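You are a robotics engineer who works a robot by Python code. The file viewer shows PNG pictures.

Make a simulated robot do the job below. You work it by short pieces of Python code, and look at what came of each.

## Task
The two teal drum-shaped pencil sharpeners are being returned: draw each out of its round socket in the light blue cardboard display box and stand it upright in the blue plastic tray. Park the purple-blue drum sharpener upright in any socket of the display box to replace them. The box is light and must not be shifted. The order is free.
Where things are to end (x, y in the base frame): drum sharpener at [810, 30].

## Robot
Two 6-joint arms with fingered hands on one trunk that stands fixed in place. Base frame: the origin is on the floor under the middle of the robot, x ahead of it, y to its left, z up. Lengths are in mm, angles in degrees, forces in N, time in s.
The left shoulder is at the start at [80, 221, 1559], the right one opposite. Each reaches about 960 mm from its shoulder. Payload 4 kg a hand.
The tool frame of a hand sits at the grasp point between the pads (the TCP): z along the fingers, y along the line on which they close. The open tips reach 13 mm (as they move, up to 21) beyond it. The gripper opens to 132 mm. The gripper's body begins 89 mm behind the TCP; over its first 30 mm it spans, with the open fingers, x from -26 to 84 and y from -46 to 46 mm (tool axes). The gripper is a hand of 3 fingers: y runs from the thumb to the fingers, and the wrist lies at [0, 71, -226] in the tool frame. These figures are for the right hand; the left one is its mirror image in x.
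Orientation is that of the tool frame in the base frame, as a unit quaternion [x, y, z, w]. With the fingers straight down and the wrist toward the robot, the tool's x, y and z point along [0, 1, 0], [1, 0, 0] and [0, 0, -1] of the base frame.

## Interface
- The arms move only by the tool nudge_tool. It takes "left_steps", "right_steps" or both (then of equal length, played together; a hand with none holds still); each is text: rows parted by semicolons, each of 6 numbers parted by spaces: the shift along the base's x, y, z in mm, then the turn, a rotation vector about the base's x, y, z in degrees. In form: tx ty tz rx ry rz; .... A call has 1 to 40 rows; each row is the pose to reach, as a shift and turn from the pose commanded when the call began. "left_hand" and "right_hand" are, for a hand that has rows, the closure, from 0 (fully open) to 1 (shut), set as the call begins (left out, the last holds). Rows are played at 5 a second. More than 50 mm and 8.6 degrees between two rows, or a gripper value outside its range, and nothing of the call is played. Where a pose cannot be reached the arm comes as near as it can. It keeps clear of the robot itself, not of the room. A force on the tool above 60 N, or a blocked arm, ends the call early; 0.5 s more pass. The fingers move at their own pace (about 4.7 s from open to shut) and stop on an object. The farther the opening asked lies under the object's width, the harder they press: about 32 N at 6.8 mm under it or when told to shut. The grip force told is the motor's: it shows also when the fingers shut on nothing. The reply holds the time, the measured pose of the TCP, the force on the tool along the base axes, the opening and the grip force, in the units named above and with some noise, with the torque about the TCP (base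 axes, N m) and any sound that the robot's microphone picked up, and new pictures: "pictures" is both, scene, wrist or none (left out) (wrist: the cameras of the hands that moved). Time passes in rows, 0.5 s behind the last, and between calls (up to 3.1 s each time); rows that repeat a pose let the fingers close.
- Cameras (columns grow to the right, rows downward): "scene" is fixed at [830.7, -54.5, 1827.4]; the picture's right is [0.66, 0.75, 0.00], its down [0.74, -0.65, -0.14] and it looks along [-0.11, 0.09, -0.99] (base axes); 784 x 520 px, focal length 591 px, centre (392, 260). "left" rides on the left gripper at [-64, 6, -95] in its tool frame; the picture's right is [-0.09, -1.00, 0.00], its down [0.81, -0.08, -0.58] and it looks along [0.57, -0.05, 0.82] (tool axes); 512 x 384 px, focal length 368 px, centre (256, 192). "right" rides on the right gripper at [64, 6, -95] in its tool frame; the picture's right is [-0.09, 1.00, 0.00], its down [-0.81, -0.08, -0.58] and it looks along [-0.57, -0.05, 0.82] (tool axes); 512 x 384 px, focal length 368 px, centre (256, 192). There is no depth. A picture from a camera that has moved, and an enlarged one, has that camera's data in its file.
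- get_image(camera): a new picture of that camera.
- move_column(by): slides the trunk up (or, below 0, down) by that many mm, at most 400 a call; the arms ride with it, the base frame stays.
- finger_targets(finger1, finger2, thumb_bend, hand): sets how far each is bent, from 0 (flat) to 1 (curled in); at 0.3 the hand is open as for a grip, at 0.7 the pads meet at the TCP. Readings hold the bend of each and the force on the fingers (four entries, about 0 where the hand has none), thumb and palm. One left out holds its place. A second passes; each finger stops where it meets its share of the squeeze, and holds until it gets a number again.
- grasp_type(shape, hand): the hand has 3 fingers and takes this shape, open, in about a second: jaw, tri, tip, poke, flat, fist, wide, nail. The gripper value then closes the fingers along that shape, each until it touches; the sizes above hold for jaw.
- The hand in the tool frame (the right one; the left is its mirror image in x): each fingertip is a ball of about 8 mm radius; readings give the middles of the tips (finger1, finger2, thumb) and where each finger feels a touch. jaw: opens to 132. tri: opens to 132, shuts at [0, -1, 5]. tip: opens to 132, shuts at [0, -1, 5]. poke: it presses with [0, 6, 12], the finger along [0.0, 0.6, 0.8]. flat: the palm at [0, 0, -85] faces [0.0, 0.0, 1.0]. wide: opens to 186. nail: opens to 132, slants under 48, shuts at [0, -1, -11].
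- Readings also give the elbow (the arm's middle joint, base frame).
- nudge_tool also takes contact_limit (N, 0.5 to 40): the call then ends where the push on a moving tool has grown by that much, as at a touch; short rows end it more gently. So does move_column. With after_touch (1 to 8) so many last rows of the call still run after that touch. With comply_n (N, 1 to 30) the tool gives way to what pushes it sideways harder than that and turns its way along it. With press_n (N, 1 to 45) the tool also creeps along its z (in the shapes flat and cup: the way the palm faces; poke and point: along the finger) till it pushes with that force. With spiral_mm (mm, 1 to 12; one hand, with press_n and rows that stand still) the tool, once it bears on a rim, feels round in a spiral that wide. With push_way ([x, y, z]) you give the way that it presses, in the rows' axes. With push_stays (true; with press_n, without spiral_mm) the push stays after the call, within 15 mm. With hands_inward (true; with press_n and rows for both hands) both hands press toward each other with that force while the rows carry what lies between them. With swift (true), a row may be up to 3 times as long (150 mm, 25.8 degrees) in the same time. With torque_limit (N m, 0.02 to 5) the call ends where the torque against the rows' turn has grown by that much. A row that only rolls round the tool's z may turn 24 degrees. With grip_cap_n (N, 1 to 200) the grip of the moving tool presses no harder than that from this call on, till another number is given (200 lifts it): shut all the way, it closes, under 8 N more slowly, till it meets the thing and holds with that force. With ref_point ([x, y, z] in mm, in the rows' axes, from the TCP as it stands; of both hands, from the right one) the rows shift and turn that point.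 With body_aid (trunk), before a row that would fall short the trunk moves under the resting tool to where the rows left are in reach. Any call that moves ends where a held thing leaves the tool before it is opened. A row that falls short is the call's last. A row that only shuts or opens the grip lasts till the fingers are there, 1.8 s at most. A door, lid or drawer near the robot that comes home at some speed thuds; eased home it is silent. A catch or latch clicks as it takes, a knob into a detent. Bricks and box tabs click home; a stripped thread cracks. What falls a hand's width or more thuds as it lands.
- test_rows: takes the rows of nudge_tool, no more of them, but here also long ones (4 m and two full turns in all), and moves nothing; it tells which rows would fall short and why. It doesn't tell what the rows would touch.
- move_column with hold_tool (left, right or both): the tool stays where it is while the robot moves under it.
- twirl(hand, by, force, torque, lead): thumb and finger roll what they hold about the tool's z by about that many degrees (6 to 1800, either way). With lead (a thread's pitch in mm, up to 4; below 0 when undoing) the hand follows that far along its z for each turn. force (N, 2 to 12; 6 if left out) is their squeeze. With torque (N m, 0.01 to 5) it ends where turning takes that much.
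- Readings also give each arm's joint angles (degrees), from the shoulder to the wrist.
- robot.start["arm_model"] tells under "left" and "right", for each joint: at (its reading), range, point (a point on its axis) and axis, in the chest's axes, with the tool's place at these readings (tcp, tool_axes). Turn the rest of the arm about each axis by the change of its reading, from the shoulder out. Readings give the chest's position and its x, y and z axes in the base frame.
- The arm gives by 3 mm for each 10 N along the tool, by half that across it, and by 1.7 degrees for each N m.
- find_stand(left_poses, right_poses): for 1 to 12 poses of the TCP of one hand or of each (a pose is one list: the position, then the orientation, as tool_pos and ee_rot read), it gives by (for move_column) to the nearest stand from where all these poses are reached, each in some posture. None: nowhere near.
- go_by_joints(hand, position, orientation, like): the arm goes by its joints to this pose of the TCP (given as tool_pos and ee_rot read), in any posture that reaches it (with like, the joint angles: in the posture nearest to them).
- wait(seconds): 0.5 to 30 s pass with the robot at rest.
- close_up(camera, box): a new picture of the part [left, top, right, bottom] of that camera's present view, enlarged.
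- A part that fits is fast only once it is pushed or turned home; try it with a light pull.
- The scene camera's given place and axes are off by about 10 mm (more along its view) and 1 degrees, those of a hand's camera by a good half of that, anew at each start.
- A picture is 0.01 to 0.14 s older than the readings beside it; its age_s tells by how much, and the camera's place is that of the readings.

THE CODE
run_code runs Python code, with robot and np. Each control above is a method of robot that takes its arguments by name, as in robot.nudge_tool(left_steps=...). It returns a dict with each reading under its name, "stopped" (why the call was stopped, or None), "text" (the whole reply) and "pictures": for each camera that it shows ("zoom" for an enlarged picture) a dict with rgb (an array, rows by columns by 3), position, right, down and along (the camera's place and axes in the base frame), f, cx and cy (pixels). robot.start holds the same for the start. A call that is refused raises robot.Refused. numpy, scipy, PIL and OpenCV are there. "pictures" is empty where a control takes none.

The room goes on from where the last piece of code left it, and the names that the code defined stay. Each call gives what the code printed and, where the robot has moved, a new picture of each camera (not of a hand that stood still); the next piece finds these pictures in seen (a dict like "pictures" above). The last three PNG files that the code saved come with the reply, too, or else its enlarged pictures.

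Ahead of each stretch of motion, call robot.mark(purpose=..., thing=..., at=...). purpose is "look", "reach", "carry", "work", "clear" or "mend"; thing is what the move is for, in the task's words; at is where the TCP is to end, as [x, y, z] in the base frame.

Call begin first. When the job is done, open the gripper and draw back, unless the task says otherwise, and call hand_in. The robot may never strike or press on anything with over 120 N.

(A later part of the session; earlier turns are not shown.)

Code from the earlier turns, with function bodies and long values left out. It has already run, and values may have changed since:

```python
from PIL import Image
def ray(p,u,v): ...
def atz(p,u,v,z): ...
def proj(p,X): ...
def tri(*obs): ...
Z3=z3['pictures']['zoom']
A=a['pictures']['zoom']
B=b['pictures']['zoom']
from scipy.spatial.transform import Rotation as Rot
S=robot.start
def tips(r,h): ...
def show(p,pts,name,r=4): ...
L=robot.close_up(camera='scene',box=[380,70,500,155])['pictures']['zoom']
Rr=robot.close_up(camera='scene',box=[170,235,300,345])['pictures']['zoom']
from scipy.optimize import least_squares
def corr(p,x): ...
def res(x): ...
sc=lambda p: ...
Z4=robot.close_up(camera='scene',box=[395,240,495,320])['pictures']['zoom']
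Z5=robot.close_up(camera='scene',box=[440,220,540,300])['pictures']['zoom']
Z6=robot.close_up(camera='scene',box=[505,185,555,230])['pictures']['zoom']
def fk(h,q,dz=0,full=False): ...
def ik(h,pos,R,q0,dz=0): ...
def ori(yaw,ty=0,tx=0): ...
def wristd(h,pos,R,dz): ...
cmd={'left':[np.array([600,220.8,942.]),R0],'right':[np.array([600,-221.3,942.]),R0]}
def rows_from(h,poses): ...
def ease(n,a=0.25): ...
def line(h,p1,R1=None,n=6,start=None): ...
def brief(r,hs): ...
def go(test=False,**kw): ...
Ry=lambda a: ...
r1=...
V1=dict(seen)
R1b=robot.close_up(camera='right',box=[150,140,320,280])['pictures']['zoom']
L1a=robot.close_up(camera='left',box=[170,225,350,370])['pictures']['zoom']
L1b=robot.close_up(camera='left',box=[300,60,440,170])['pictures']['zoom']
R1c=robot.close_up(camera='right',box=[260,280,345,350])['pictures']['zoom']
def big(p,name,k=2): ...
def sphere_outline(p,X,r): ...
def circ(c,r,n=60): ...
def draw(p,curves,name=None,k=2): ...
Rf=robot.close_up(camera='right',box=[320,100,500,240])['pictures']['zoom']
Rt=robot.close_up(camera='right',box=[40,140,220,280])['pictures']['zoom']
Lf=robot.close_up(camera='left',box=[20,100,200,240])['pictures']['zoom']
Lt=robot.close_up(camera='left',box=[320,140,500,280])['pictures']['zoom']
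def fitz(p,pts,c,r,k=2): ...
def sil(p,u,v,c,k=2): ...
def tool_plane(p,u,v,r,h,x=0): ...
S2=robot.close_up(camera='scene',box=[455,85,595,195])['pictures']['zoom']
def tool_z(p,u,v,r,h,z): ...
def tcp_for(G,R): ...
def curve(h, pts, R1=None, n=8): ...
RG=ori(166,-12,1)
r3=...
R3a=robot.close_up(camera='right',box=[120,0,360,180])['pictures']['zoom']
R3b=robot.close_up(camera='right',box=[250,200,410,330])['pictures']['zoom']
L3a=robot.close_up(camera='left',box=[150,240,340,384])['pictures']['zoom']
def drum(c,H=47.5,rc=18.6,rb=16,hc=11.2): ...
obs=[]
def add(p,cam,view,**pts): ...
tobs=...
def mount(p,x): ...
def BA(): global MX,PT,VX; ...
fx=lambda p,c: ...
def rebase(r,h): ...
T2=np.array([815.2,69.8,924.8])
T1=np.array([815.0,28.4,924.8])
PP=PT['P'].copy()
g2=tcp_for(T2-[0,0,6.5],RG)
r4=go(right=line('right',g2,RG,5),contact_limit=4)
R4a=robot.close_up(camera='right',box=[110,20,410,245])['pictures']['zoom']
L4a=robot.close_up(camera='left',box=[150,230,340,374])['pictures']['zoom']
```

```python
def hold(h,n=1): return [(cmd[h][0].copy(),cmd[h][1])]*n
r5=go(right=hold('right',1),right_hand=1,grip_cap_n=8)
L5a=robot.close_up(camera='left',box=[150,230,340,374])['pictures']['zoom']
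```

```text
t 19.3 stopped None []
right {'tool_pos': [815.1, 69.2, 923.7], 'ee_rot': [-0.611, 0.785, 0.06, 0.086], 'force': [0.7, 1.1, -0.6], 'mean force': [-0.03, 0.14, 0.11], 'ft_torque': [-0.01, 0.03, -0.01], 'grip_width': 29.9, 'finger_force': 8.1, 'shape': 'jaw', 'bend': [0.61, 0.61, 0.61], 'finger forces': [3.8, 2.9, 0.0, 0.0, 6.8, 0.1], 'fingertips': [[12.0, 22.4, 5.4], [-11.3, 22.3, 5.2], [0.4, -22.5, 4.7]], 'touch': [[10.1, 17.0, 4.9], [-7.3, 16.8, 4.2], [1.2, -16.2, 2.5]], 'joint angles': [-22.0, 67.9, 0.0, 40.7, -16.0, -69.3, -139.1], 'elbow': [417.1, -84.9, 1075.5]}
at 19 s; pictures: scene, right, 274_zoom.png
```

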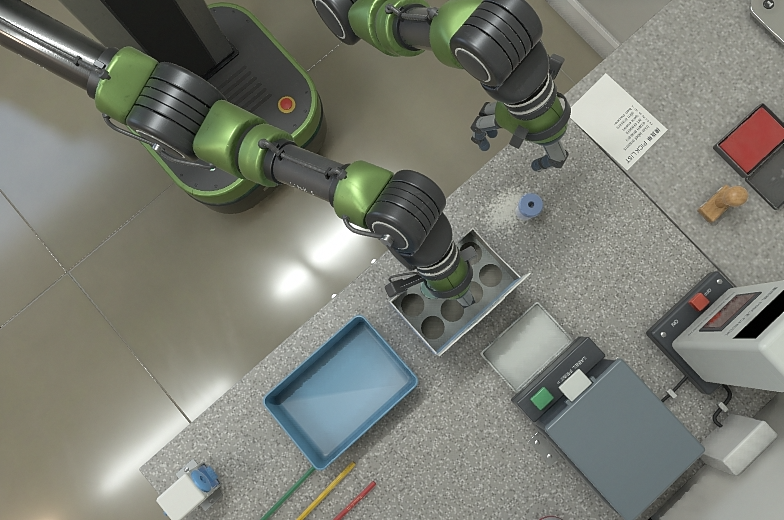

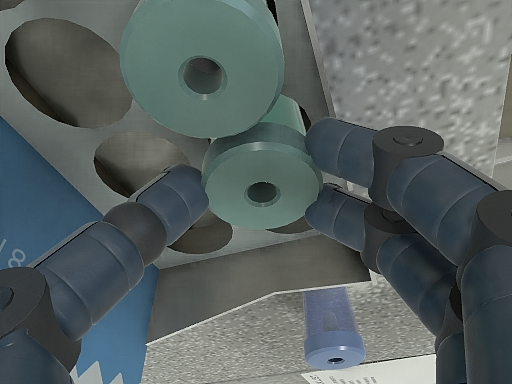

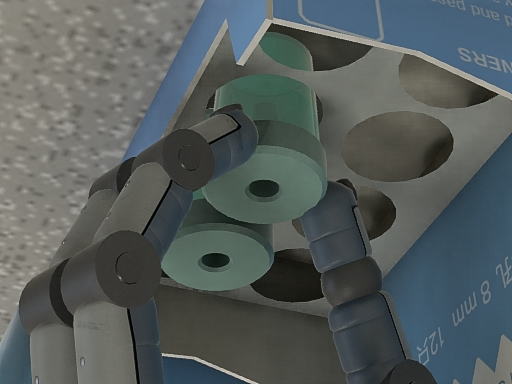

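```python
robot.mark(purpose='carry',thing='teal drum sharpener',at=[835,-215,923])
r6=go(right=line('right',g2+[0,0,34],RG,6))
L6a=robot.close_up(camera='left',box=[150,230,340,374])['pictures']['zoom']
```

```text
t 21.0 stopped None []
right {'tool_pos': [813.9, 69.8, 958.7], 'ee_rot': [-0.611, 0.785, 0.06, 0.086], 'force': [0.6, -0.5, -1.0], 'ft_torque': [0.0, -0.04, 0.0], 'grip_width': 29.8, 'finger_force': 8.0, 'shape': 'jaw', 'bend': [0.61, 0.62, 0.61], 'finger forces': [3.9, 3.1, 0.0, 0.1, 7.0, 0.0], 'fingertips': [[12.0, 22.4, 5.4], [-11.3, 22.3, 5.2], [0.4, -22.5, 4.7]], 'touch': [[10.2, 17.2, 4.0], [-8.0, 16.4, 3.7], [1.3, -16.0, 3.3]], 'joint angles': [-22.0, 70.5, 0.0, 41.2, -15.7, -72.2, -140.0], 'elbow': [415.1, -86.0, 1091.2]}
at 21 s; pictures: scene, right, 277_zoom.png
```

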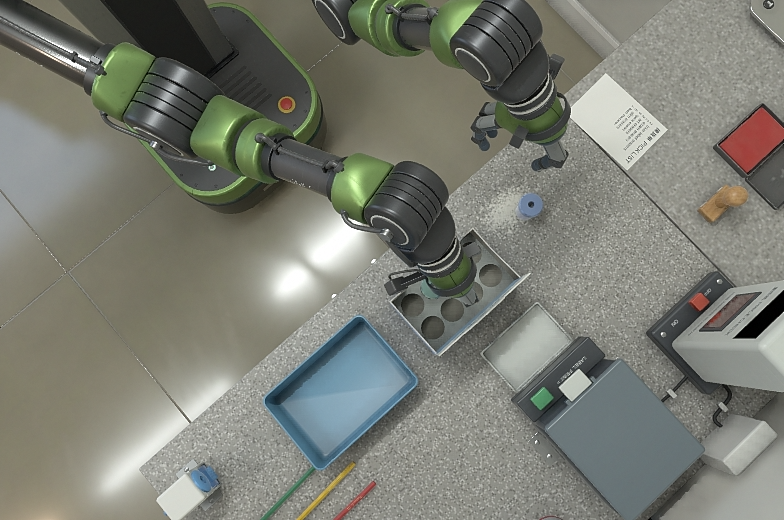

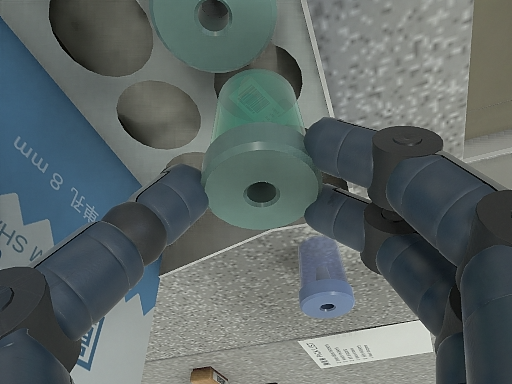

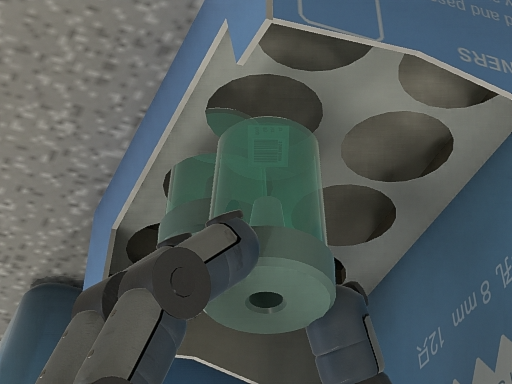

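```python
def arch(h,p1,zt,R1=None,n=14,rad=18,p0=None):
    # up, across, down with rounded corners
    pa,Ra=cmd[h];R1=Ra if R1 is None else R1;p1=np.array(p1,float)
    a=np.r_[pa[:2],zt];b=np.r_[p1[:2],zt];u=(b-a)/np.linalg.norm(b-a);D=np.linalg.norm(b-a)
    ra=min(rad,zt-pa[2]);rb=min(2*rad,zt-p1[2]);w=min(45,D/2)
    q=lambda A_,B_,C_:[(1-t)**2*A_+2*t*(1-t)*B_+t*t*C_ for t in np.linspace(0,1,20)]
    pts=np.array([pa]+q(a-[0,0,ra],a,a+u*w)+q(b-u*w,b,b-[0,0,rb])+[p1])
    seg=np.linalg.norm(np.diff(pts,axis=0)*[1,1,2],axis=1);s=np.r_[0,np.cumsum(seg)];s/=s[-1]
    rv=(R1*Ra.inv()).as_rotvec();out=[]
    for e in ease(n,.15):
        p=np.array([np.interp(e,s,pts[:,i]) for i in range(3)]);f=np.clip((p-a)@u/D,0,1)
        out.append((p,Rot.from_rotvec(rv*f)*Ra))
    return out
RT=ori(162,-12,1)
path=arch('right',[836,-212,933],992,RT,17)
print(np.array([p for p,_ in path]))
t=go(test=True,right=path+[(np.array([836,-212,915.]),RT)])
if 'every row' in t['text']:
    robot.mark(purpose='carry',thing='teal drum sharpener',at=[836,-212,923])
    r7=go(right=path)
    if not r7['stopped']:
        r8=go(right=[(np.array([836,-212,933-1.5*i]),RT) for i in range(1,11)],contact_limit=2)
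```

```text
[[ 815.2   68.7  960.1]
 [ 815.2   68.7  968.9]
 [ 815.4   65.1  982.8]
 [ 817.2   41.5  991.1]
 [ 819.4   11.8  992. ]
 [ 821.6  -18.1  992. ]
 [ 823.8  -48.   992. ]
 [ 826.   -77.9  992. ]
 [ 828.3 -107.7  992. ]
 [ 830.5 -137.6  992. ]
 [ 832.7 -167.5  992. ]
 [ 834.7 -194.7  986.8]
 [ 835.7 -208.3  973.7]
 [ 836.  -211.9  958.8]
 [ 836.  -212.   944.7]
 [ 836.  -212.   935.9]
 [ 836.  -212.   933. ]]
every row is in reach
right fingertips at the last pose, as now bent (base frame): [[811.0, -214.0, 908.0], [819.0, -192.0, 913.0], [858.0, -218.0, 912.0]]
t 25.6 stopped None []
right {'tool_pos': [835.0, -211.2, 934.2], 'ee_rot': [-0.585, 0.804, 0.057, 0.088], 'force': [0.0, 0.1, -0.3], 'ft_torque': [0.03, -0.02, 0.03], 'grip_width': 29.8, 'finger_force': 7.9, 'shape': 'jaw', 'bend': [0.61, 0.62, 0.61], 'finger forces': [3.9, 3.1, 0.1, 0.0, 7.0, 0.1], 'fingertips': [[12.0, 22.4, 5.4], [-11.3, 22.3, 5.2], [0.4, -22.5, 4.7]], 'touch': [[9.5, 16.9, 5.3], [-8.1, 16.9, 4.3], [2.2, -16.2, 2.7]], 'joint angles': [1.1, 60.9, 0.0, 57.0, -2.1, -75.6, -159.0], 'elbow': [427.1, -231.7, 1033.7]}
t 27.5 stopped stopped in row 7 (right hand): the force on the tool changed by as much as was asked; the commanded pose now lies on the row's line, as far along as the tool got []
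right {'tool_pos': [835.5, -212.1, 927.5], 'ee_rot': [-0.585, 0.804, 0.057, 0.088], 'force': [-0.4, 0.4, 1.1], 'ft_torque': [-0.04, -0.05, -0.02], 'grip_width': 29.8, 'finger_force': 8.1, 'shape': 'jaw', 'bend': [0.61, 0.62, 0.61], 'finger forces': [4.0, 3.3, 0.1, 0.1, 7.6, 0.0], 'fingertips': [[12.0, 22.4, 5.4], [-11.3, 22.3, 5.2], [0.4, -22.5, 4.7]], 'touch': [[10.3, 16.7, 4.5], [-7.5, 17.4, 3.8], [1.5, -16.2, 3.3]], 'joint angles': [1.1, 60.4, 0.0, 57.1, -2.1, -75.1, -159.0], 'elbow': [424.0, -227.4, 1027.8]}
at 28 s; pictures: scene, right
```

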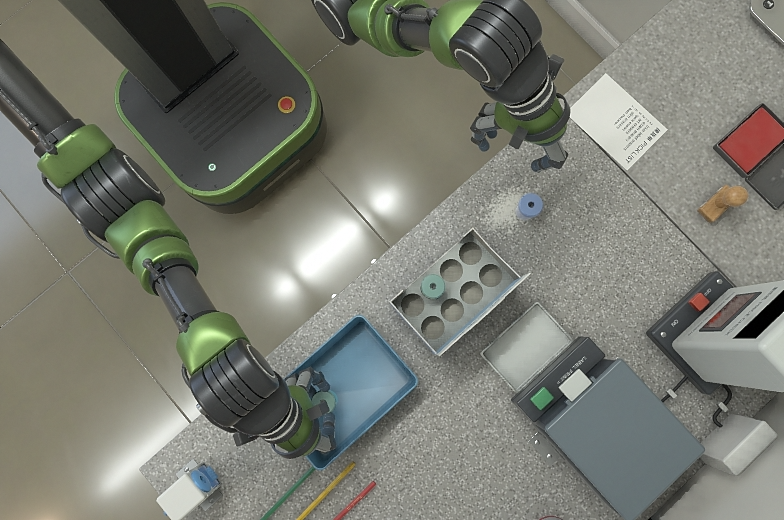

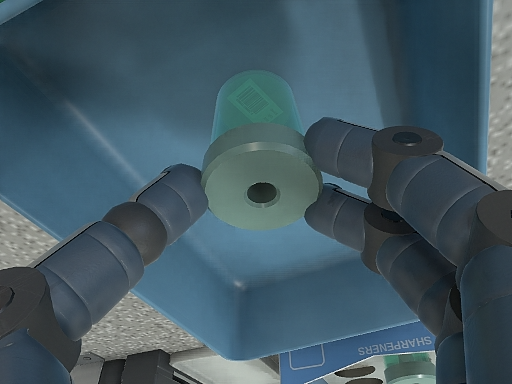

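```python
w=robot.wait(seconds=0.5);brief(w,['right'])
R8a=robot.close_up(camera='right',box=[130,40,400,245])['pictures']['zoom']
print(tri((fx(seen['right'],'right'),241,286),(fx(V1['right'],'right'),32,76)))
```

```text
t 28.0 stopped None []
right {'tool_pos': [835.3, -212.1, 927.5], 'ee_rot': [-0.585, 0.804, 0.057, 0.088], 'force': [-0.1, 0.0, 1.4], 'mean force': [-0.03, 0.3, 1.15], 'ft_torque': [-0.04, -0.06, 0.0], 'grip_width': 29.8, 'finger_force': 8.0, 'shape': 'jaw', 'bend': [0.61, 0.62, 0.61], 'finger forces': [4.2, 3.4, 0.0, 0.0, 7.5, 0.0], 'fingertips': [[12.0, 22.4, 5.4], [-11.3, 22.3, 5.2], [0.4, -22.5, 4.7]], 'touch': [[9.8, 16.1, 5.0], [-7.7, 16.7, 4.9], [1.7, -16.1, 2.4]], 'joint angles': [1.1, 60.4, 0.0, 57.1, -2.1, -75.1, -159.0], 'elbow': [424.0, -227.4, 1027.8]}
(array([ 893.7, -102.5,  892.1]), [0.9595805223357124, 0.9595805223358433])
at 28 s; pictures: scene, 284_zoom.png
```

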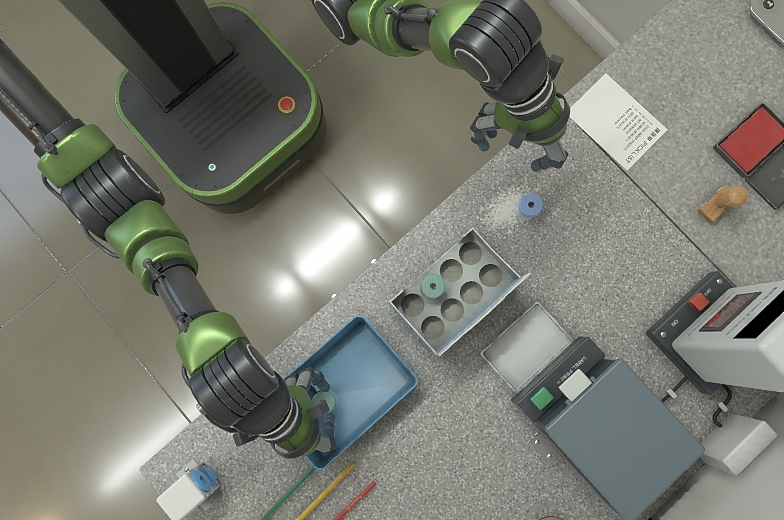

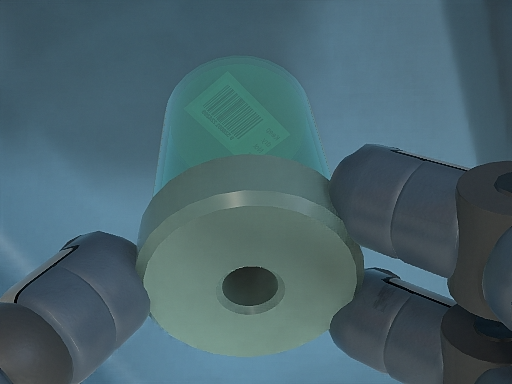

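```python
V8=dict(seen);V8r=robot.get_image(camera='right')['pictures']['right']
S8=robot.close_up(camera='scene',box=[260,360,400,480])['pictures']['zoom']
q=fx(V8r,'right');Z3f=fx(Z3,'scene')
for z in(915,920,925,930,935): print(z,atz(q,0,178,z),atz(q,200,340,z),atz(Z3f,400,427,z),atz(Z3f,560,283,z),'near',atz(q,491,60,z),atz(Z3f,250,195,z))
print(tri((q,238,360),(Z3f,602,233)))
```

```text
915 [ 918. -241.  915.] [926.  -90.7 915. ] [ 909.7 -229.5  915. ] [ 910.3 -118.4  915. ] near [ 765.3 -220.5  915. ] [ 767.3 -210.7  915. ]
920 [ 911.7 -243.5  920. ] [ 919.2 -101.6  920. ] [ 909.3 -228.6  920. ] [ 909.9 -118.1  920. ] near [ 767.5 -224.2  920. ] [ 767.7 -209.9  920. ]
925 [ 905.3 -246.1  925. ] [ 912.4 -112.5  925. ] [ 908.9 -227.7  925. ] [ 909.5 -117.9  925. ] near [ 769.6 -227.9  925. ] [ 768.  -209.2  925. ]
930 [ 899.  -248.7  930. ] [ 905.6 -123.4  930. ] [ 908.4 -226.9  930. ] [ 909.  -117.6  930. ] near [ 771.7 -231.6  930. ] [ 768.3 -208.4  930. ]
935 [ 892.6 -251.2  935. ] [ 898.8 -134.3  935. ] [ 908. -226.  935.] [ 908.6 -117.3  935. ] near [ 773.8 -235.3  935. ] [ 768.7 -207.6  935. ]
(array([903.8, -84. , 928. ]), [0.9913019734430386, 0.9913019734429386])
at 28 s; pictures: 287_zoom.png
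```

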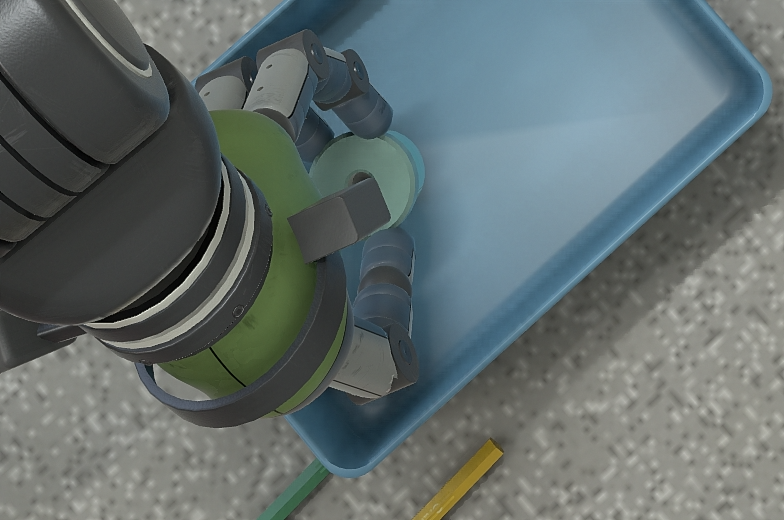

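```python
robot.mark(purpose='clear',thing='teal drum sharpener',at=[835,-212,928])
r9=go(right=hold('right',1),right_hand=0.55)
g1=tcp_for(T1-[0,0,6.5],RG)
path=arch('right',g1+[0,0,24],968,RG,13)
path=[(np.array([np.interp(p[1],[-212,-70],[cmd['right'][0][0],g1[0]]),p[1],p[2]]),R) for p,R in path]
print(np.array([p for p,_ in path]))
if r9['right_grip_width']>50:
    robot.mark(purpose='reach',thing='teal drum sharpener',at=[float(v) for v in g1])
    r10=go(right=path)
    R10=robot.close_up(camera='right',box=[110,20,410,245])['pictures']['zoom']
    draw(fx(R10,'right'),drum(T1),'a.png')
```

```text
t 29.4 stopped None []
right {'tool_pos': [835.3, -212.1, 927.0], 'ee_rot': [-0.585, 0.804, 0.057, 0.088], 'force': [0.7, 0.1, -0.5], 'mean force': [-0.01, -0.02, 0.48], 'ft_torque': [0.0, -0.02, -0.02], 'grip_width': 58.7, 'finger_force': 0.0, 'shape': 'jaw', 'bend': [0.52, 0.52, 0.52], 'finger forces': [0.0, 0.1, 0.0, 0.0, 0.0, 0.1], 'fingertips': [[11.9, 37.5, 5.0], [-12.4, 37.0, 5.3], [0.2, -37.5, 4.2]], 'joint angles': [1.1, 60.4, 0.0, 57.0, -2.1, -75.1, -159.0], 'elbow': [424.0, -227.4, 1027.8]}
[[ 835.5 -212.1  931.3]
 [ 835.5 -212.1  942.9]
 [ 835.1 -209.4  957.7]
 [ 831.9 -187.1  966.8]
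 [ 827.6 -157.4  968. ]
 [ 823.3 -127.5  968. ]
 [ 819.   -97.7  968. ]
 [ 815.   -67.8  968. ]
 [ 815.   -37.9  968. ]
 [ 815.    -8.   967.7]
 [ 815.    18.5  961.6]
 [ 815.    26.9  951. ]
 [ 815.    27.3  947.2]]
t 33.1 stopped None []
right {'tool_pos': [814.0, 28.3, 946.1], 'ee_rot': [-0.611, 0.785, 0.059, 0.088], 'force': [-0.1, 0.1, -0.3], 'ft_torque': [-0.02, 0.02, 0.01], 'grip_width': 58.8, 'finger_force': 0.0, 'shape': 'jaw', 'bend': [0.52, 0.52, 0.52], 'finger forces': [0.0, 0.0, 0.0, 0.0, 0.1, 0.0], 'fingertips': [[11.9, 37.5, 5.0], [-12.4, 37.0, 5.3], [0.2, -37.5, 4.2]], 'joint angles': [-18.9, 65.4, 0.0, 49.5, -13.4, -74.4, -143.6], 'elbow': [419.7, -104.9, 1057.1]}
at 33 s; pictures: scene, right, a.png
```

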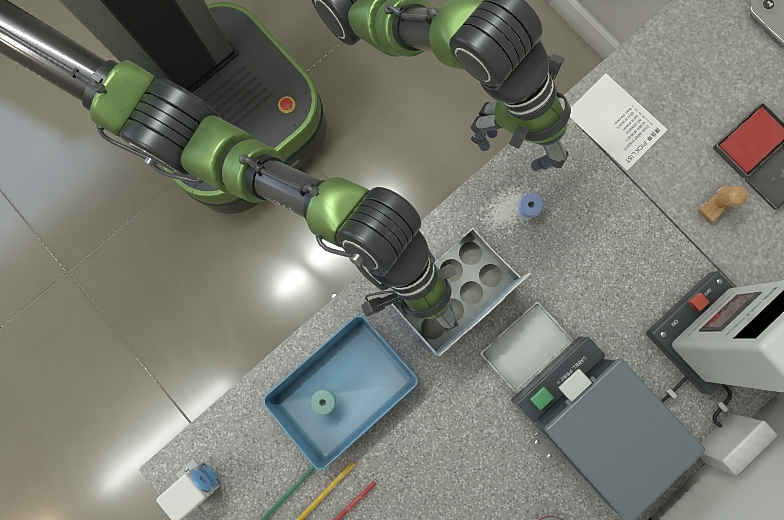

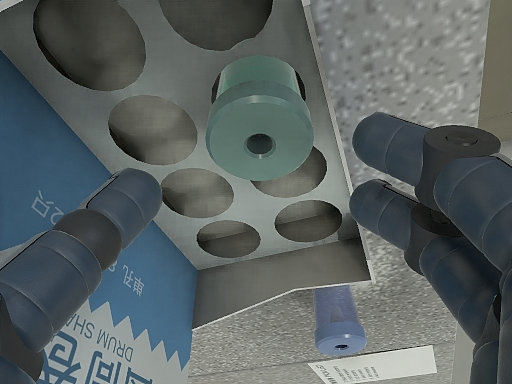

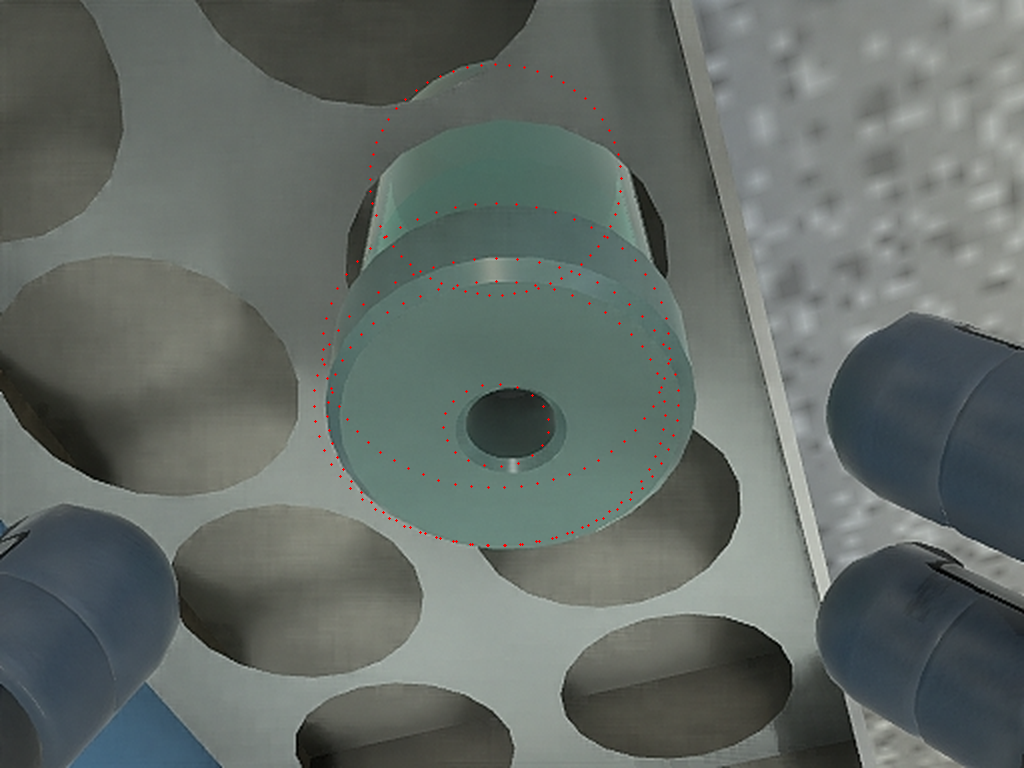

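```python
rebase(r10,'right')
g1=np.array([814.8,27.9,923.5])
robot.mark(purpose='reach',thing='teal drum sharpener',at=[float(v) for v in g1])
r11=go(right=line('right',g1,RG,4),contact_limit=4)
if not r11['stopped']:
    r12=go(right=hold('right',1),right_hand=1,grip_cap_n=8)
    if 27<r12['right_grip_width']<33 and min(r12['right_finger forces'][:2])>1.5:
        robot.mark(purpose='carry',thing='teal drum sharpener',at=[836,-152,927])
        r13=go(right=line('right',g1+[0,0,34],RG,6))
L13=robot.close_up(camera='left',box=[150,230,340,374])['pictures']['zoom']
```

```text
t 34.5 stopped None []
right {'tool_pos': [816.4, 27.0, 925.0], 'ee_rot': [-0.611, 0.785, 0.055, 0.09], 'force': [0.0, -0.6, 0.8], 'ft_torque': [0.02, -0.03, -0.02], 'grip_width': 58.8, 'finger_force': 0.0, 'shape': 'jaw', 'bend': [0.52, 0.52, 0.52], 'finger forces': [0.1, 0.0, 0.0, 0.1, 0.0, 0.1], 'fingertips': [[11.9, 37.5, 5.0], [-12.4, 37.0, 5.3], [0.2, -37.5, 4.2]], 'joint angles': [-18.9, 63.8, 0.0, 49.3, -13.9, -72.4, -143.3], 'elbow': [412.8, -108.0, 1049.4]}
t 36.5 stopped None []
right {'tool_pos': [816.4, 27.2, 925.3], 'ee_rot': [-0.611, 0.785, 0.055, 0.09], 'force': [-0.3, -0.5, 0.1], 'mean force': [0.02, -0.13, -0.09], 'ft_torque': [0.01, 0.01, -0.02], 'grip_width': 30.8, 'finger_force': 6.6, 'shape': 'jaw', 'bend': [0.62, 0.62, 0.6], 'finger forces': [2.1, 2.4, 0.1, 0.0, 4.7, 0.0], 'fingertips': [[11.9, 21.9, 5.5], [-11.7, 21.7, 5.7], [-0.6, -24.2, 2.7]], 'touch': [[8.0, 16.0, 5.9], [-9.8, 16.3, 5.3], [-0.3, -16.9, 4.3]], 'joint angles': [-18.9, 63.8, 0.0, 49.3, -13.9, -72.4, -143.3], 'elbow': [412.8, -108.0, 1049.4]}
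t 38.2 stopped None []
right {'tool_pos': [814.5, 28.8, 958.8], 'ee_rot': [-0.611, 0.784, 0.055, 0.088], 'force': [-0.1, -0.1, -0.8], 'ft_torque': [-0.04, 0.0, 0.0], 'grip_width': 29.6, 'finger_force': 8.4, 'shape': 'jaw', 'bend': [0.62, 0.62, 0.61], 'finger forces': [3.1, 3.7, 0.1, 0.0, 7.0, 0.0], 'fingertips': [[11.9, 21.9, 5.5], [-11.7, 21.7, 5.7], [-0.2, -24.1, 3.6]], 'touch': [[7.3, 16.1, 6.8], [-9.9, 15.9, 5.0], [-0.8, -16.8, 4.4]], 'joint angles': [-18.9, 66.5, 0.0, 49.6, -13.7, -75.3, -144.1], 'elbow': [419.7, -103.6, 1064.0]}
at 38 s; pictures: scene, right, 295_zoom.png
```

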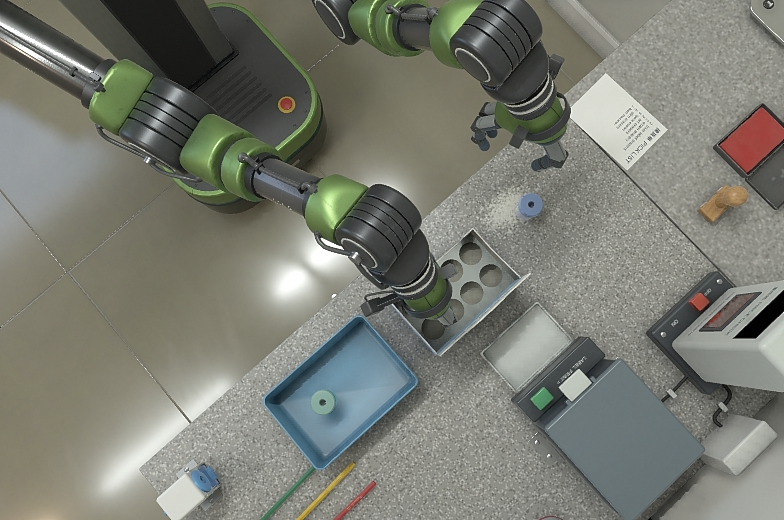

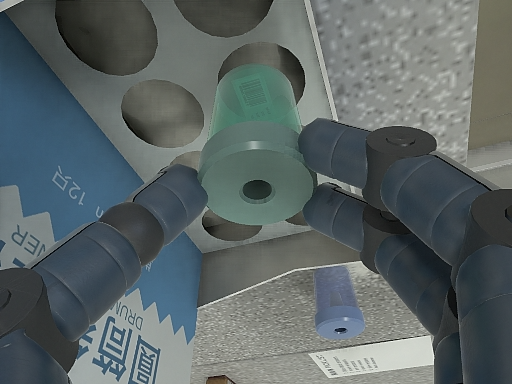

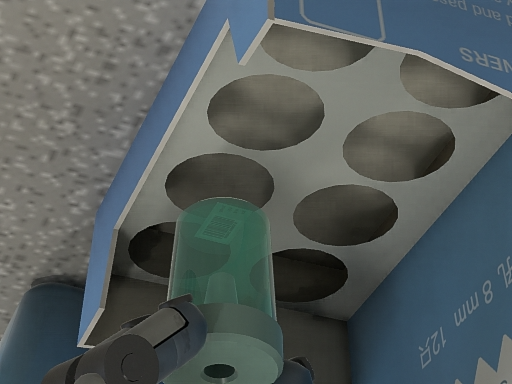

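```python
path=arch('right',[836,-150,936],992,RT,14)
path=[(np.array([np.interp(p[1],[-150,-20],[836,g1[0]]),p[1],p[2]]),R) for p,R in path]
print(np.array([p for p,_ in path]))
robot.mark(purpose='carry',thing='teal drum sharpener',at=[836,-150,928])
r14=go(right=path)
if not r14['stopped']:
    r15=go(right=[(np.array([836,-150,936-1.5*i]),RT) for i in range(1,11)],contact_limit=2)
```

```text
[[ 814.8   27.9  960.7]
 [ 814.8   27.9  970.5]
 [ 814.8   23.3  983.7]
 [ 814.8    1.5  991. ]
 [ 815.7  -25.4  992. ]
 [ 820.1  -52.4  992. ]
 [ 824.5  -79.4  992. ]
 [ 828.9 -106.5  992. ]
 [ 833.  -131.4  987.5]
 [ 835.2 -145.   975.9]
 [ 835.9 -149.6  962.5]
 [ 836.  -150.   949. ]
 [ 836.  -150.   939.2]
 [ 836.  -150.   936. ]]
t 42.0 stopped None []
right {'tool_pos': [836.1, -150.1, 937.0], 'ee_rot': [-0.585, 0.804, 0.052, 0.091], 'force': [0.2, -0.7, -0.2], 'ft_torque': [-0.01, -0.01, -0.03], 'grip_width': 29.6, 'finger_force': 7.4, 'shape': 'jaw', 'bend': [0.62, 0.62, 0.61], 'finger forces': [3.1, 3.7, 0.0, 0.0, 6.9, 0.0], 'fingertips': [[11.9, 21.9, 5.5], [-11.7, 21.7, 5.7], [-0.2, -24.1, 3.6]], 'touch': [[8.4, 15.7, 5.7], [-9.0, 16.4, 5.2], [-1.0, -16.2, 4.6]], 'joint angles': [-4.3, 61.3, 0.0, 56.4, -6.3, -75.1, -154.2], 'elbow': [425.3, -192.4, 1031.5]}
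t 44.1 stopped stopped in row 8 (right hand): the force on the tool changed by as much as was asked; the commanded pose now lies on the row's line, as far along as the tool got []
right {'tool_pos': [835.9, -150.4, 929.6], 'ee_rot': [-0.585, 0.804, 0.052, 0.091], 'force': [0.6, 0.4, 0.7], 'ft_torque': [0.0, -0.04, 0.0], 'grip_width': 29.6, 'finger_force': 7.9, 'shape': 'jaw', 'bend': [0.62, 0.62, 0.61], 'finger forces': [3.0, 3.9, 0.1, 0.1, 7.2, 0.1], 'fingertips': [[11.9, 21.9, 5.5], [-11.7, 21.7, 5.7], [-0.2, -24.1, 3.6]], 'touch': [[8.0, 16.0, 5.9], [-10.2, 15.9, 4.9], [-1.0, -17.0, 4.3]], 'joint angles': [-4.3, 60.6, 0.0, 56.6, -6.3, -74.6, -154.1], 'elbow': [424.0, -194.5, 1029.9]}
at 44 s; pictures: scene, right
```

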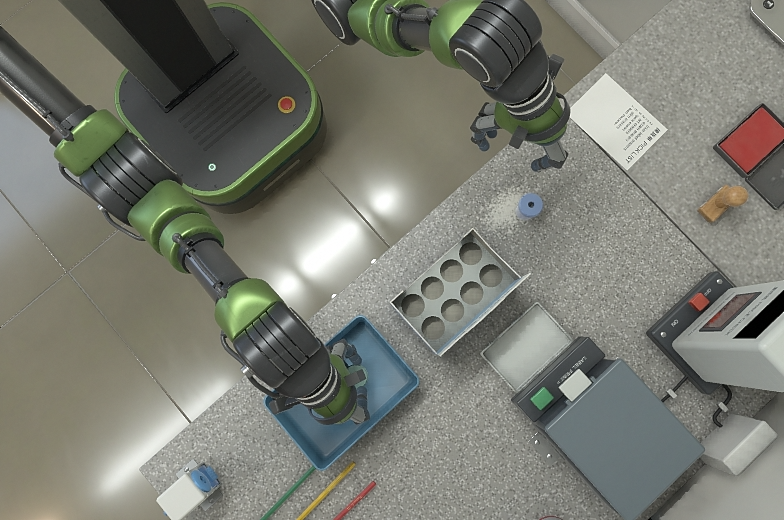

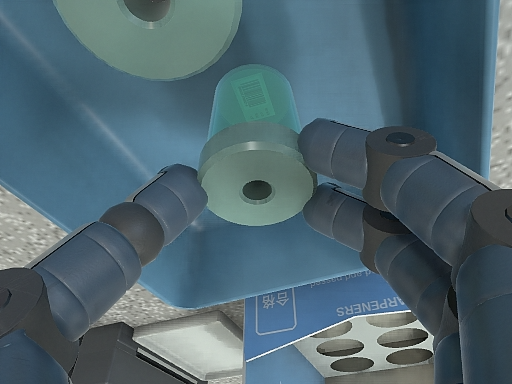

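```python
LG=ori(-164,3,0)
gp=tcp_for(PP-[0,0,6.5],LG);print(gp)
gs=tcp_for([815,28.8,918],LG)
go(test=True,left=[(gp+[0,0,24],LG),(gp,LG),(gp+[0,0,75],LG),(gs+[3,-3,75],LG),(gs+[3,-3,-3],LG)])
robot.mark(purpose='clear',thing='teal drum sharpener',at=[745,-135,1010])
r16=go(right=hold('right',1),right_hand=0.55)
if r16['right_grip_width']>50:
    p0=cmd['right'][0]
    r17=go(right=curve('right',[p0+[0,0,50],p0+[0,0,80],[745,-135,1010]],RT,9))
    robot.mark(purpose='reach',thing='purple-blue drum sharpener',at=[float(v) for v in gp])
    r18=go(left=curve('left',[gp+[0,0,80],gp+[0,0,24]],LG,7))
    L18=robot.close_up(camera='left',box=[100,20,400,245])['pictures']['zoom']
    draw(fx(L18,'left'),drum(PP),'a.png')
```

```text
[821.9 231.8 920.2]
every row is in reach
left fingertips at the last pose, as now bent (base frame): [[775.0, 26.0, 916.0], [782.0, 3.0, 917.0], [855.0, 36.0, 917.0]]
t 45.5 stopped None []
right {'tool_pos': [835.9, -150.4, 929.3], 'ee_rot': [-0.585, 0.804, 0.052, 0.091], 'force': [0.2, 0.1, -0.2], 'mean force': [-0.12, 0.2, 0.22], 'ft_torque': [0.01, 0.0, -0.01], 'grip_width': 58.8, 'finger_force': 0.1, 'shape': 'jaw', 'bend': [0.53, 0.52, 0.52], 'finger forces': [0.0, 0.0, 0.1, 0.0, 0.0, 0.0], 'fingertips': [[12.2, 37.2, 5.2], [-11.1, 37.0, 4.6], [-0.3, -37.9, 3.7]], 'joint angles': [-4.3, 60.6, 0.0, 56.6, -6.3, -74.6, -154.1], 'elbow': [424.0, -194.5, 1029.9]}
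t 47.7 stopped None []
right {'tool_pos': [745.6, -134.8, 1007.7], 'ee_rot': [-0.585, 0.804, 0.054, 0.091], 'force': [-0.6, -0.1, -0.1], 'ft_torque': [0.0, 0.0, -0.03], 'grip_width': 58.7, 'finger_force': 0.1, 'shape': 'jaw', 'bend': [0.52, 0.52, 0.52], 'finger forces': [0.0, 0.1, 0.1, 0.1, 0.1, 0.1], 'fingertips': [[12.2, 37.2, 5.2], [-11.1, 37.0, 4.6], [-0.3, -37.9, 3.7]], 'joint angles': [-6.4, 54.8, 0.0, 84.8, -7.3, -97.3, -154.9], 'elbow': [406.4, -185.2, 994.0]}
t 49.5 stopped None []
left {'tool_pos': [819.0, 231.3, 946.1], 'ee_rot': [0.799, -0.601, 0.023, 0.017], 'force': [0.7, 0.1, -0.3], 'ft_torque': [-0.03, -0.03, 0.0], 'grip_width': 62.1, 'finger_force': 0.1, 'shape': 'jaw', 'bend': [0.51, 0.51, 0.51], 'finger forces': [0.1, 0.1, 0.0, 0.0, 0.0, 0.1], 'fingertips': [[-12.1, 38.2, 5.5], [11.9, 39.0, 5.5], [-0.5, -40.2, 3.9]], 'joint angles': [0.2, 61.7, 0.0, 58.6, -7.9, -80.7, -164.5], 'elbow': [430.2, 224.3, 1036.0]}
at 50 s; pictures: scene, right, left, a.png
```

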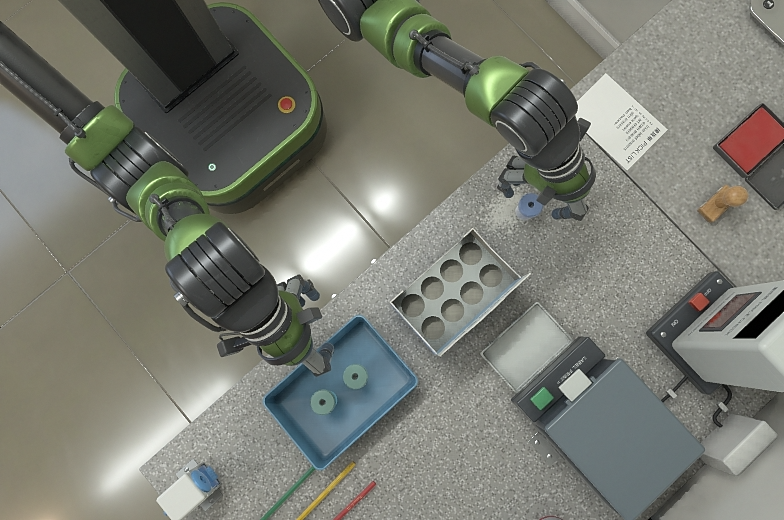

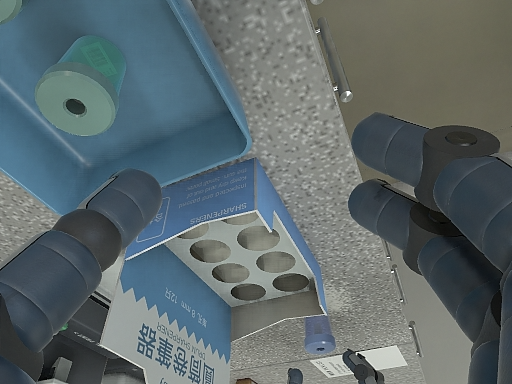

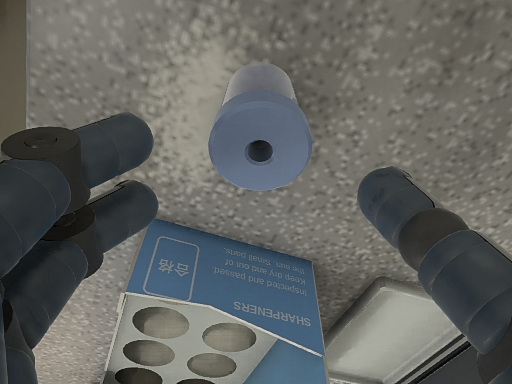

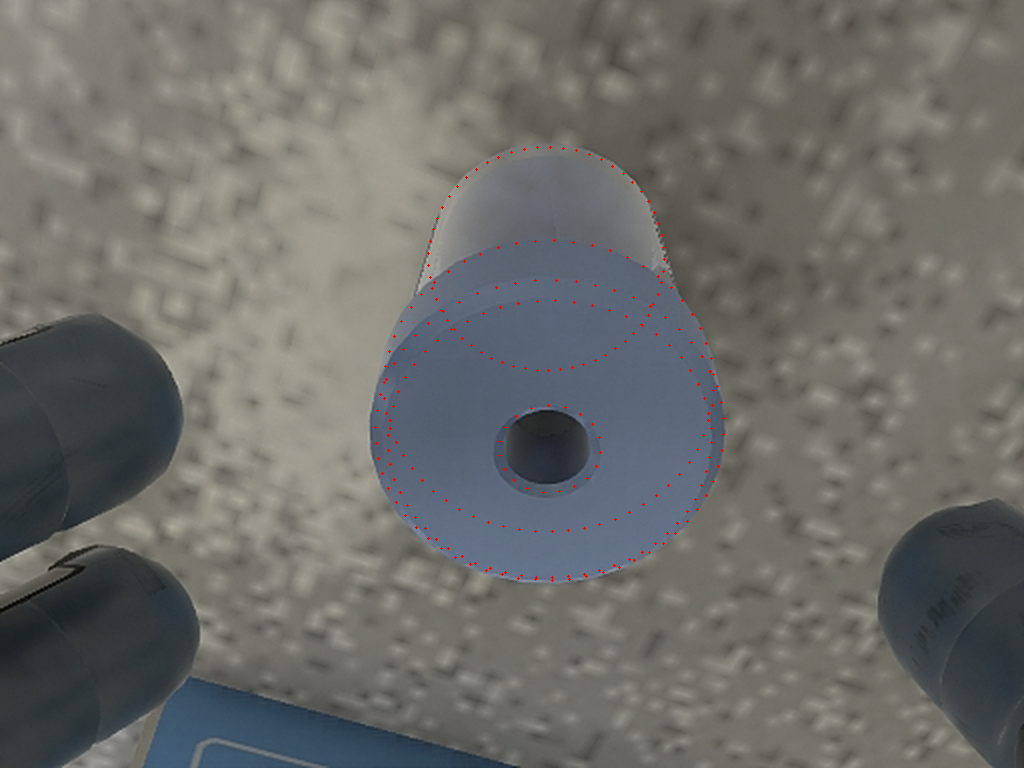

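```python
V18=dict(seen)
rebase(r18,'left')
gp=np.array([821.3,231.6,920.5])
robot.mark(purpose='reach',thing='purple-blue drum sharpener',at=[float(v) for v in gp])
r19=go(left=line('left',gp,LG,4),contact_limit=4)
L19=robot.close_up(camera='left',box=[100,40,400,265])['pictures']['zoom']
if not r19['stopped'] and np.linalg.norm(np.array(r19['left_tool_pos'])-gp)<2.8:
    r20=go(left=hold('left',1),left_hand=1,grip_cap_n=8)
L20=robot.close_up(camera='left',box=[100,40,400,265])['pictures']['zoom']
draw(fx(L20,'left'),drum(PP),'a.png')
Z7=robot.close_up(camera='scene',box=[395,240,495,320])['pictures']['zoom']
Image.fromarray(Z7['rgb']).save('b.png')
```

```text
t 51.2 stopped None []
left {'tool_pos': [822.6, 229.6, 921.0], 'ee_rot': [0.798, -0.602, 0.022, 0.016], 'force': [0.1, -0.1, 0.0], 'ft_torque': [0.01, 0.0, 0.0], 'grip_width': 62.1, 'finger_force': 0.0, 'shape': 'jaw', 'bend': [0.51, 0.51, 0.51], 'finger forces': [0.1, 0.0, 0.0, 0.1, 0.1, 0.0], 'fingertips': [[-12.1, 38.2, 5.5], [11.9, 39.0, 5.5], [-0.5, -40.2, 3.9]], 'joint angles': [0.1, 60.3, 0.0, 56.8, -8.0, -77.6, -164.0], 'elbow': [425.4, 222.7, 1026.9]}
t 53.2 stopped None []
left {'tool_pos': [822.6, 229.6, 920.7], 'ee_rot': [0.798, -0.602, 0.022, 0.016], 'force': [-0.1, 0.0, -0.3], 'mean force': [-0.01, 0.03, 0.1], 'ft_torque': [0.02, -0.01, 0.02], 'grip_width': 30.4, 'finger_force': 8.1, 'shape': 'jaw', 'bend': [0.61, 0.61, 0.61], 'finger forces': [2.9, 3.4, 0.0, 0.0, 6.4, 0.0], 'fingertips': [[-11.8, 22.8, 4.8], [11.6, 23.2, 5.6], [0.4, -22.1, 4.3]], 'touch': [[-7.6, 18.0, 4.5], [7.2, 17.2, 5.1], [0.6, -16.6, 3.6]], 'joint angles': [0.1, 60.3, 0.0, 56.8, -8.0, -77.5, -164.0], 'elbow': [425.4, 222.7, 1026.9]}
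at 53 s; pictures: scene, left, a.png, b.png
```

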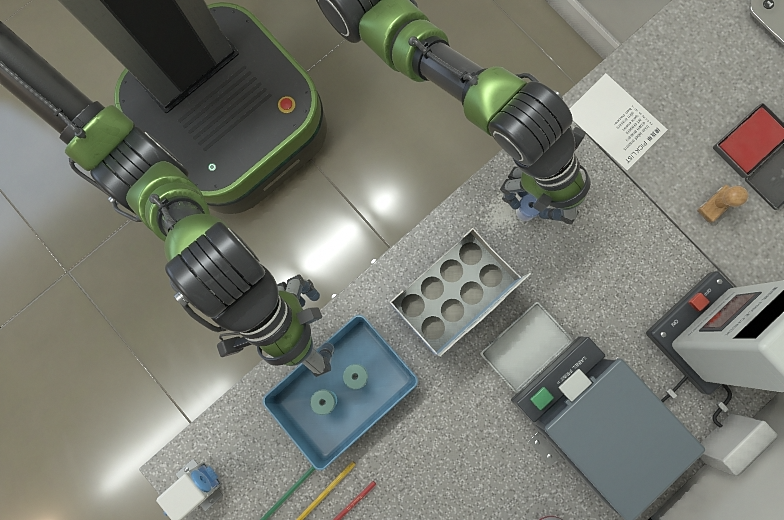

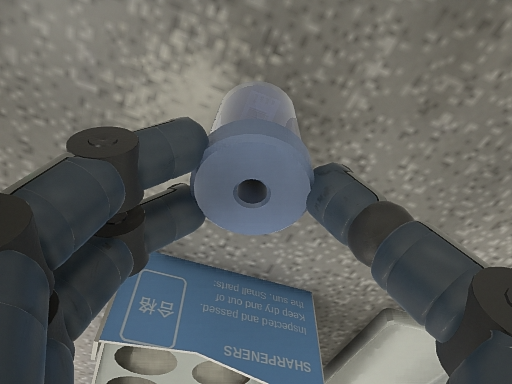

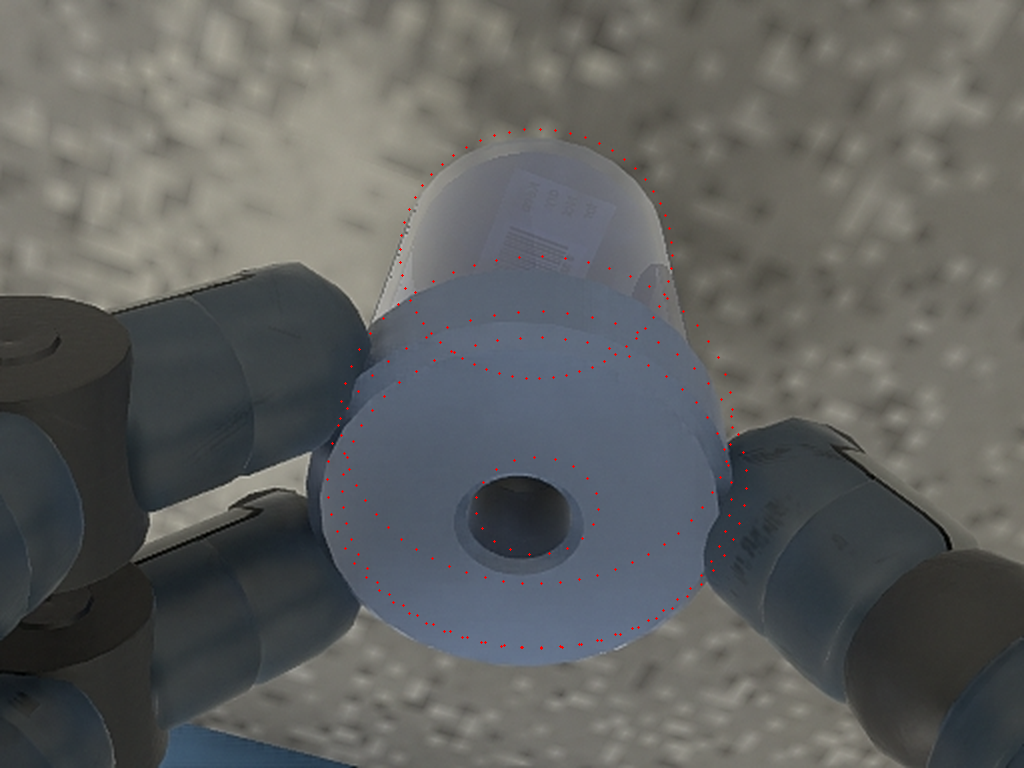

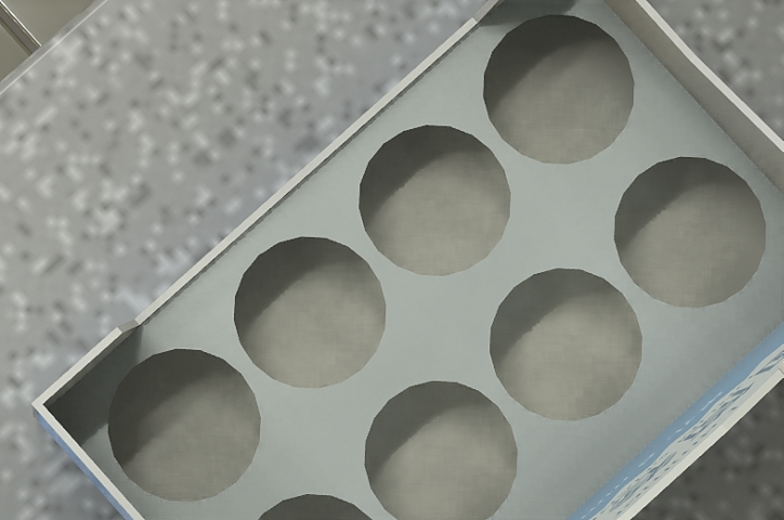

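```python
SK=atz(fx(Z7,'scene'),310,312,896.2);print('socket',SK)
off=atz(fx(L20,'left'),259.5,261,PP[2])-np.array(r20['left_tool_pos']);print('cap top from tcp',off)
hov=np.r_[SK[:2]-off[:2],950.]
path=arch('left',hov,992,LG,17)
print(np.array([p for p,_ in path]))
t=go(test=True,left=path)
if 'every row' in t['text']:
    robot.mark(purpose='carry',thing='purple-blue drum sharpener',at=[float(hov[0]),float(hov[1]),923.5])
    r21=go(left=path)
    L21=robot.close_up(camera='left',box=[110,30,390,240])['pictures']['zoom']
    R21=robot.close_up(camera='right',box=[190,205,320,302])['pictures']['zoom']
    c=np.array(r21['left_tool_pos'])+off
    draw(fx(L21,'left'),drum(c)+[circ(SK,18.35)],'a.png');draw(fx(R21,'right'),drum(c)+[circ(SK,18.35)],'b.png')
```

```text
socket [815.3  29.2 896.2]
cap top from tcp [-1.9 -0.2  1. ]
[[821.3 231.6 923.2]
 [821.3 231.6 931.2]
 [821.3 231.6 944. ]
 [821.3 231.6 957.6]
 [821.3 231.6 971.2]
 [821.2 226.2 984.3]
 [820.7 203.6 991.2]
 [820.2 176.6 992. ]
 [819.6 149.4 992. ]
 [819.1 122.2 992. ]
 [818.5  95.  992. ]
 [818.   67.8 991.8]
 [817.5  44.3 985.5]
 [817.3  32.9 973.3]
 [817.2  29.6 960.7]
 [817.2  29.4 952.7]
 [817.2  29.4 950. ]]
every row is in reach
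left fingertips at the last pose, as now bent (base frame): [[793.0, 34.0, 944.0], [799.0, 11.0, 945.0], [839.0, 35.0, 945.0]]
t 57.5 stopped None []
left {'tool_pos': [818.6, 27.3, 951.0], 'ee_rot': [0.798, -0.602, 0.022, 0.016], 'force': [0.5, -0.1, -0.7], 'ft_torque': [0.01, 0.02, 0.0], 'grip_width': 30.4, 'finger_force': 8.2, 'shape': 'jaw', 'bend': [0.61, 0.61, 0.61], 'finger forces': [3.3, 3.3, 0.1, 0.1, 6.7, 0.0], 'fingertips': [[-11.8, 22.8, 4.8], [11.6, 23.2, 5.6], [0.4, -22.1, 4.3]], 'touch': [[-8.2, 17.9, 4.8], [7.3, 17.7, 4.8], [1.0, -16.1, 4.3]], 'joint angles': [-16.8, 68.5, 0.0, 44.9, -18.8, -77.6, -147.9], 'elbow': [427.6, 116.5, 1080.4]}
at 58 s; pictures: scene, left, a.png, b.png
```

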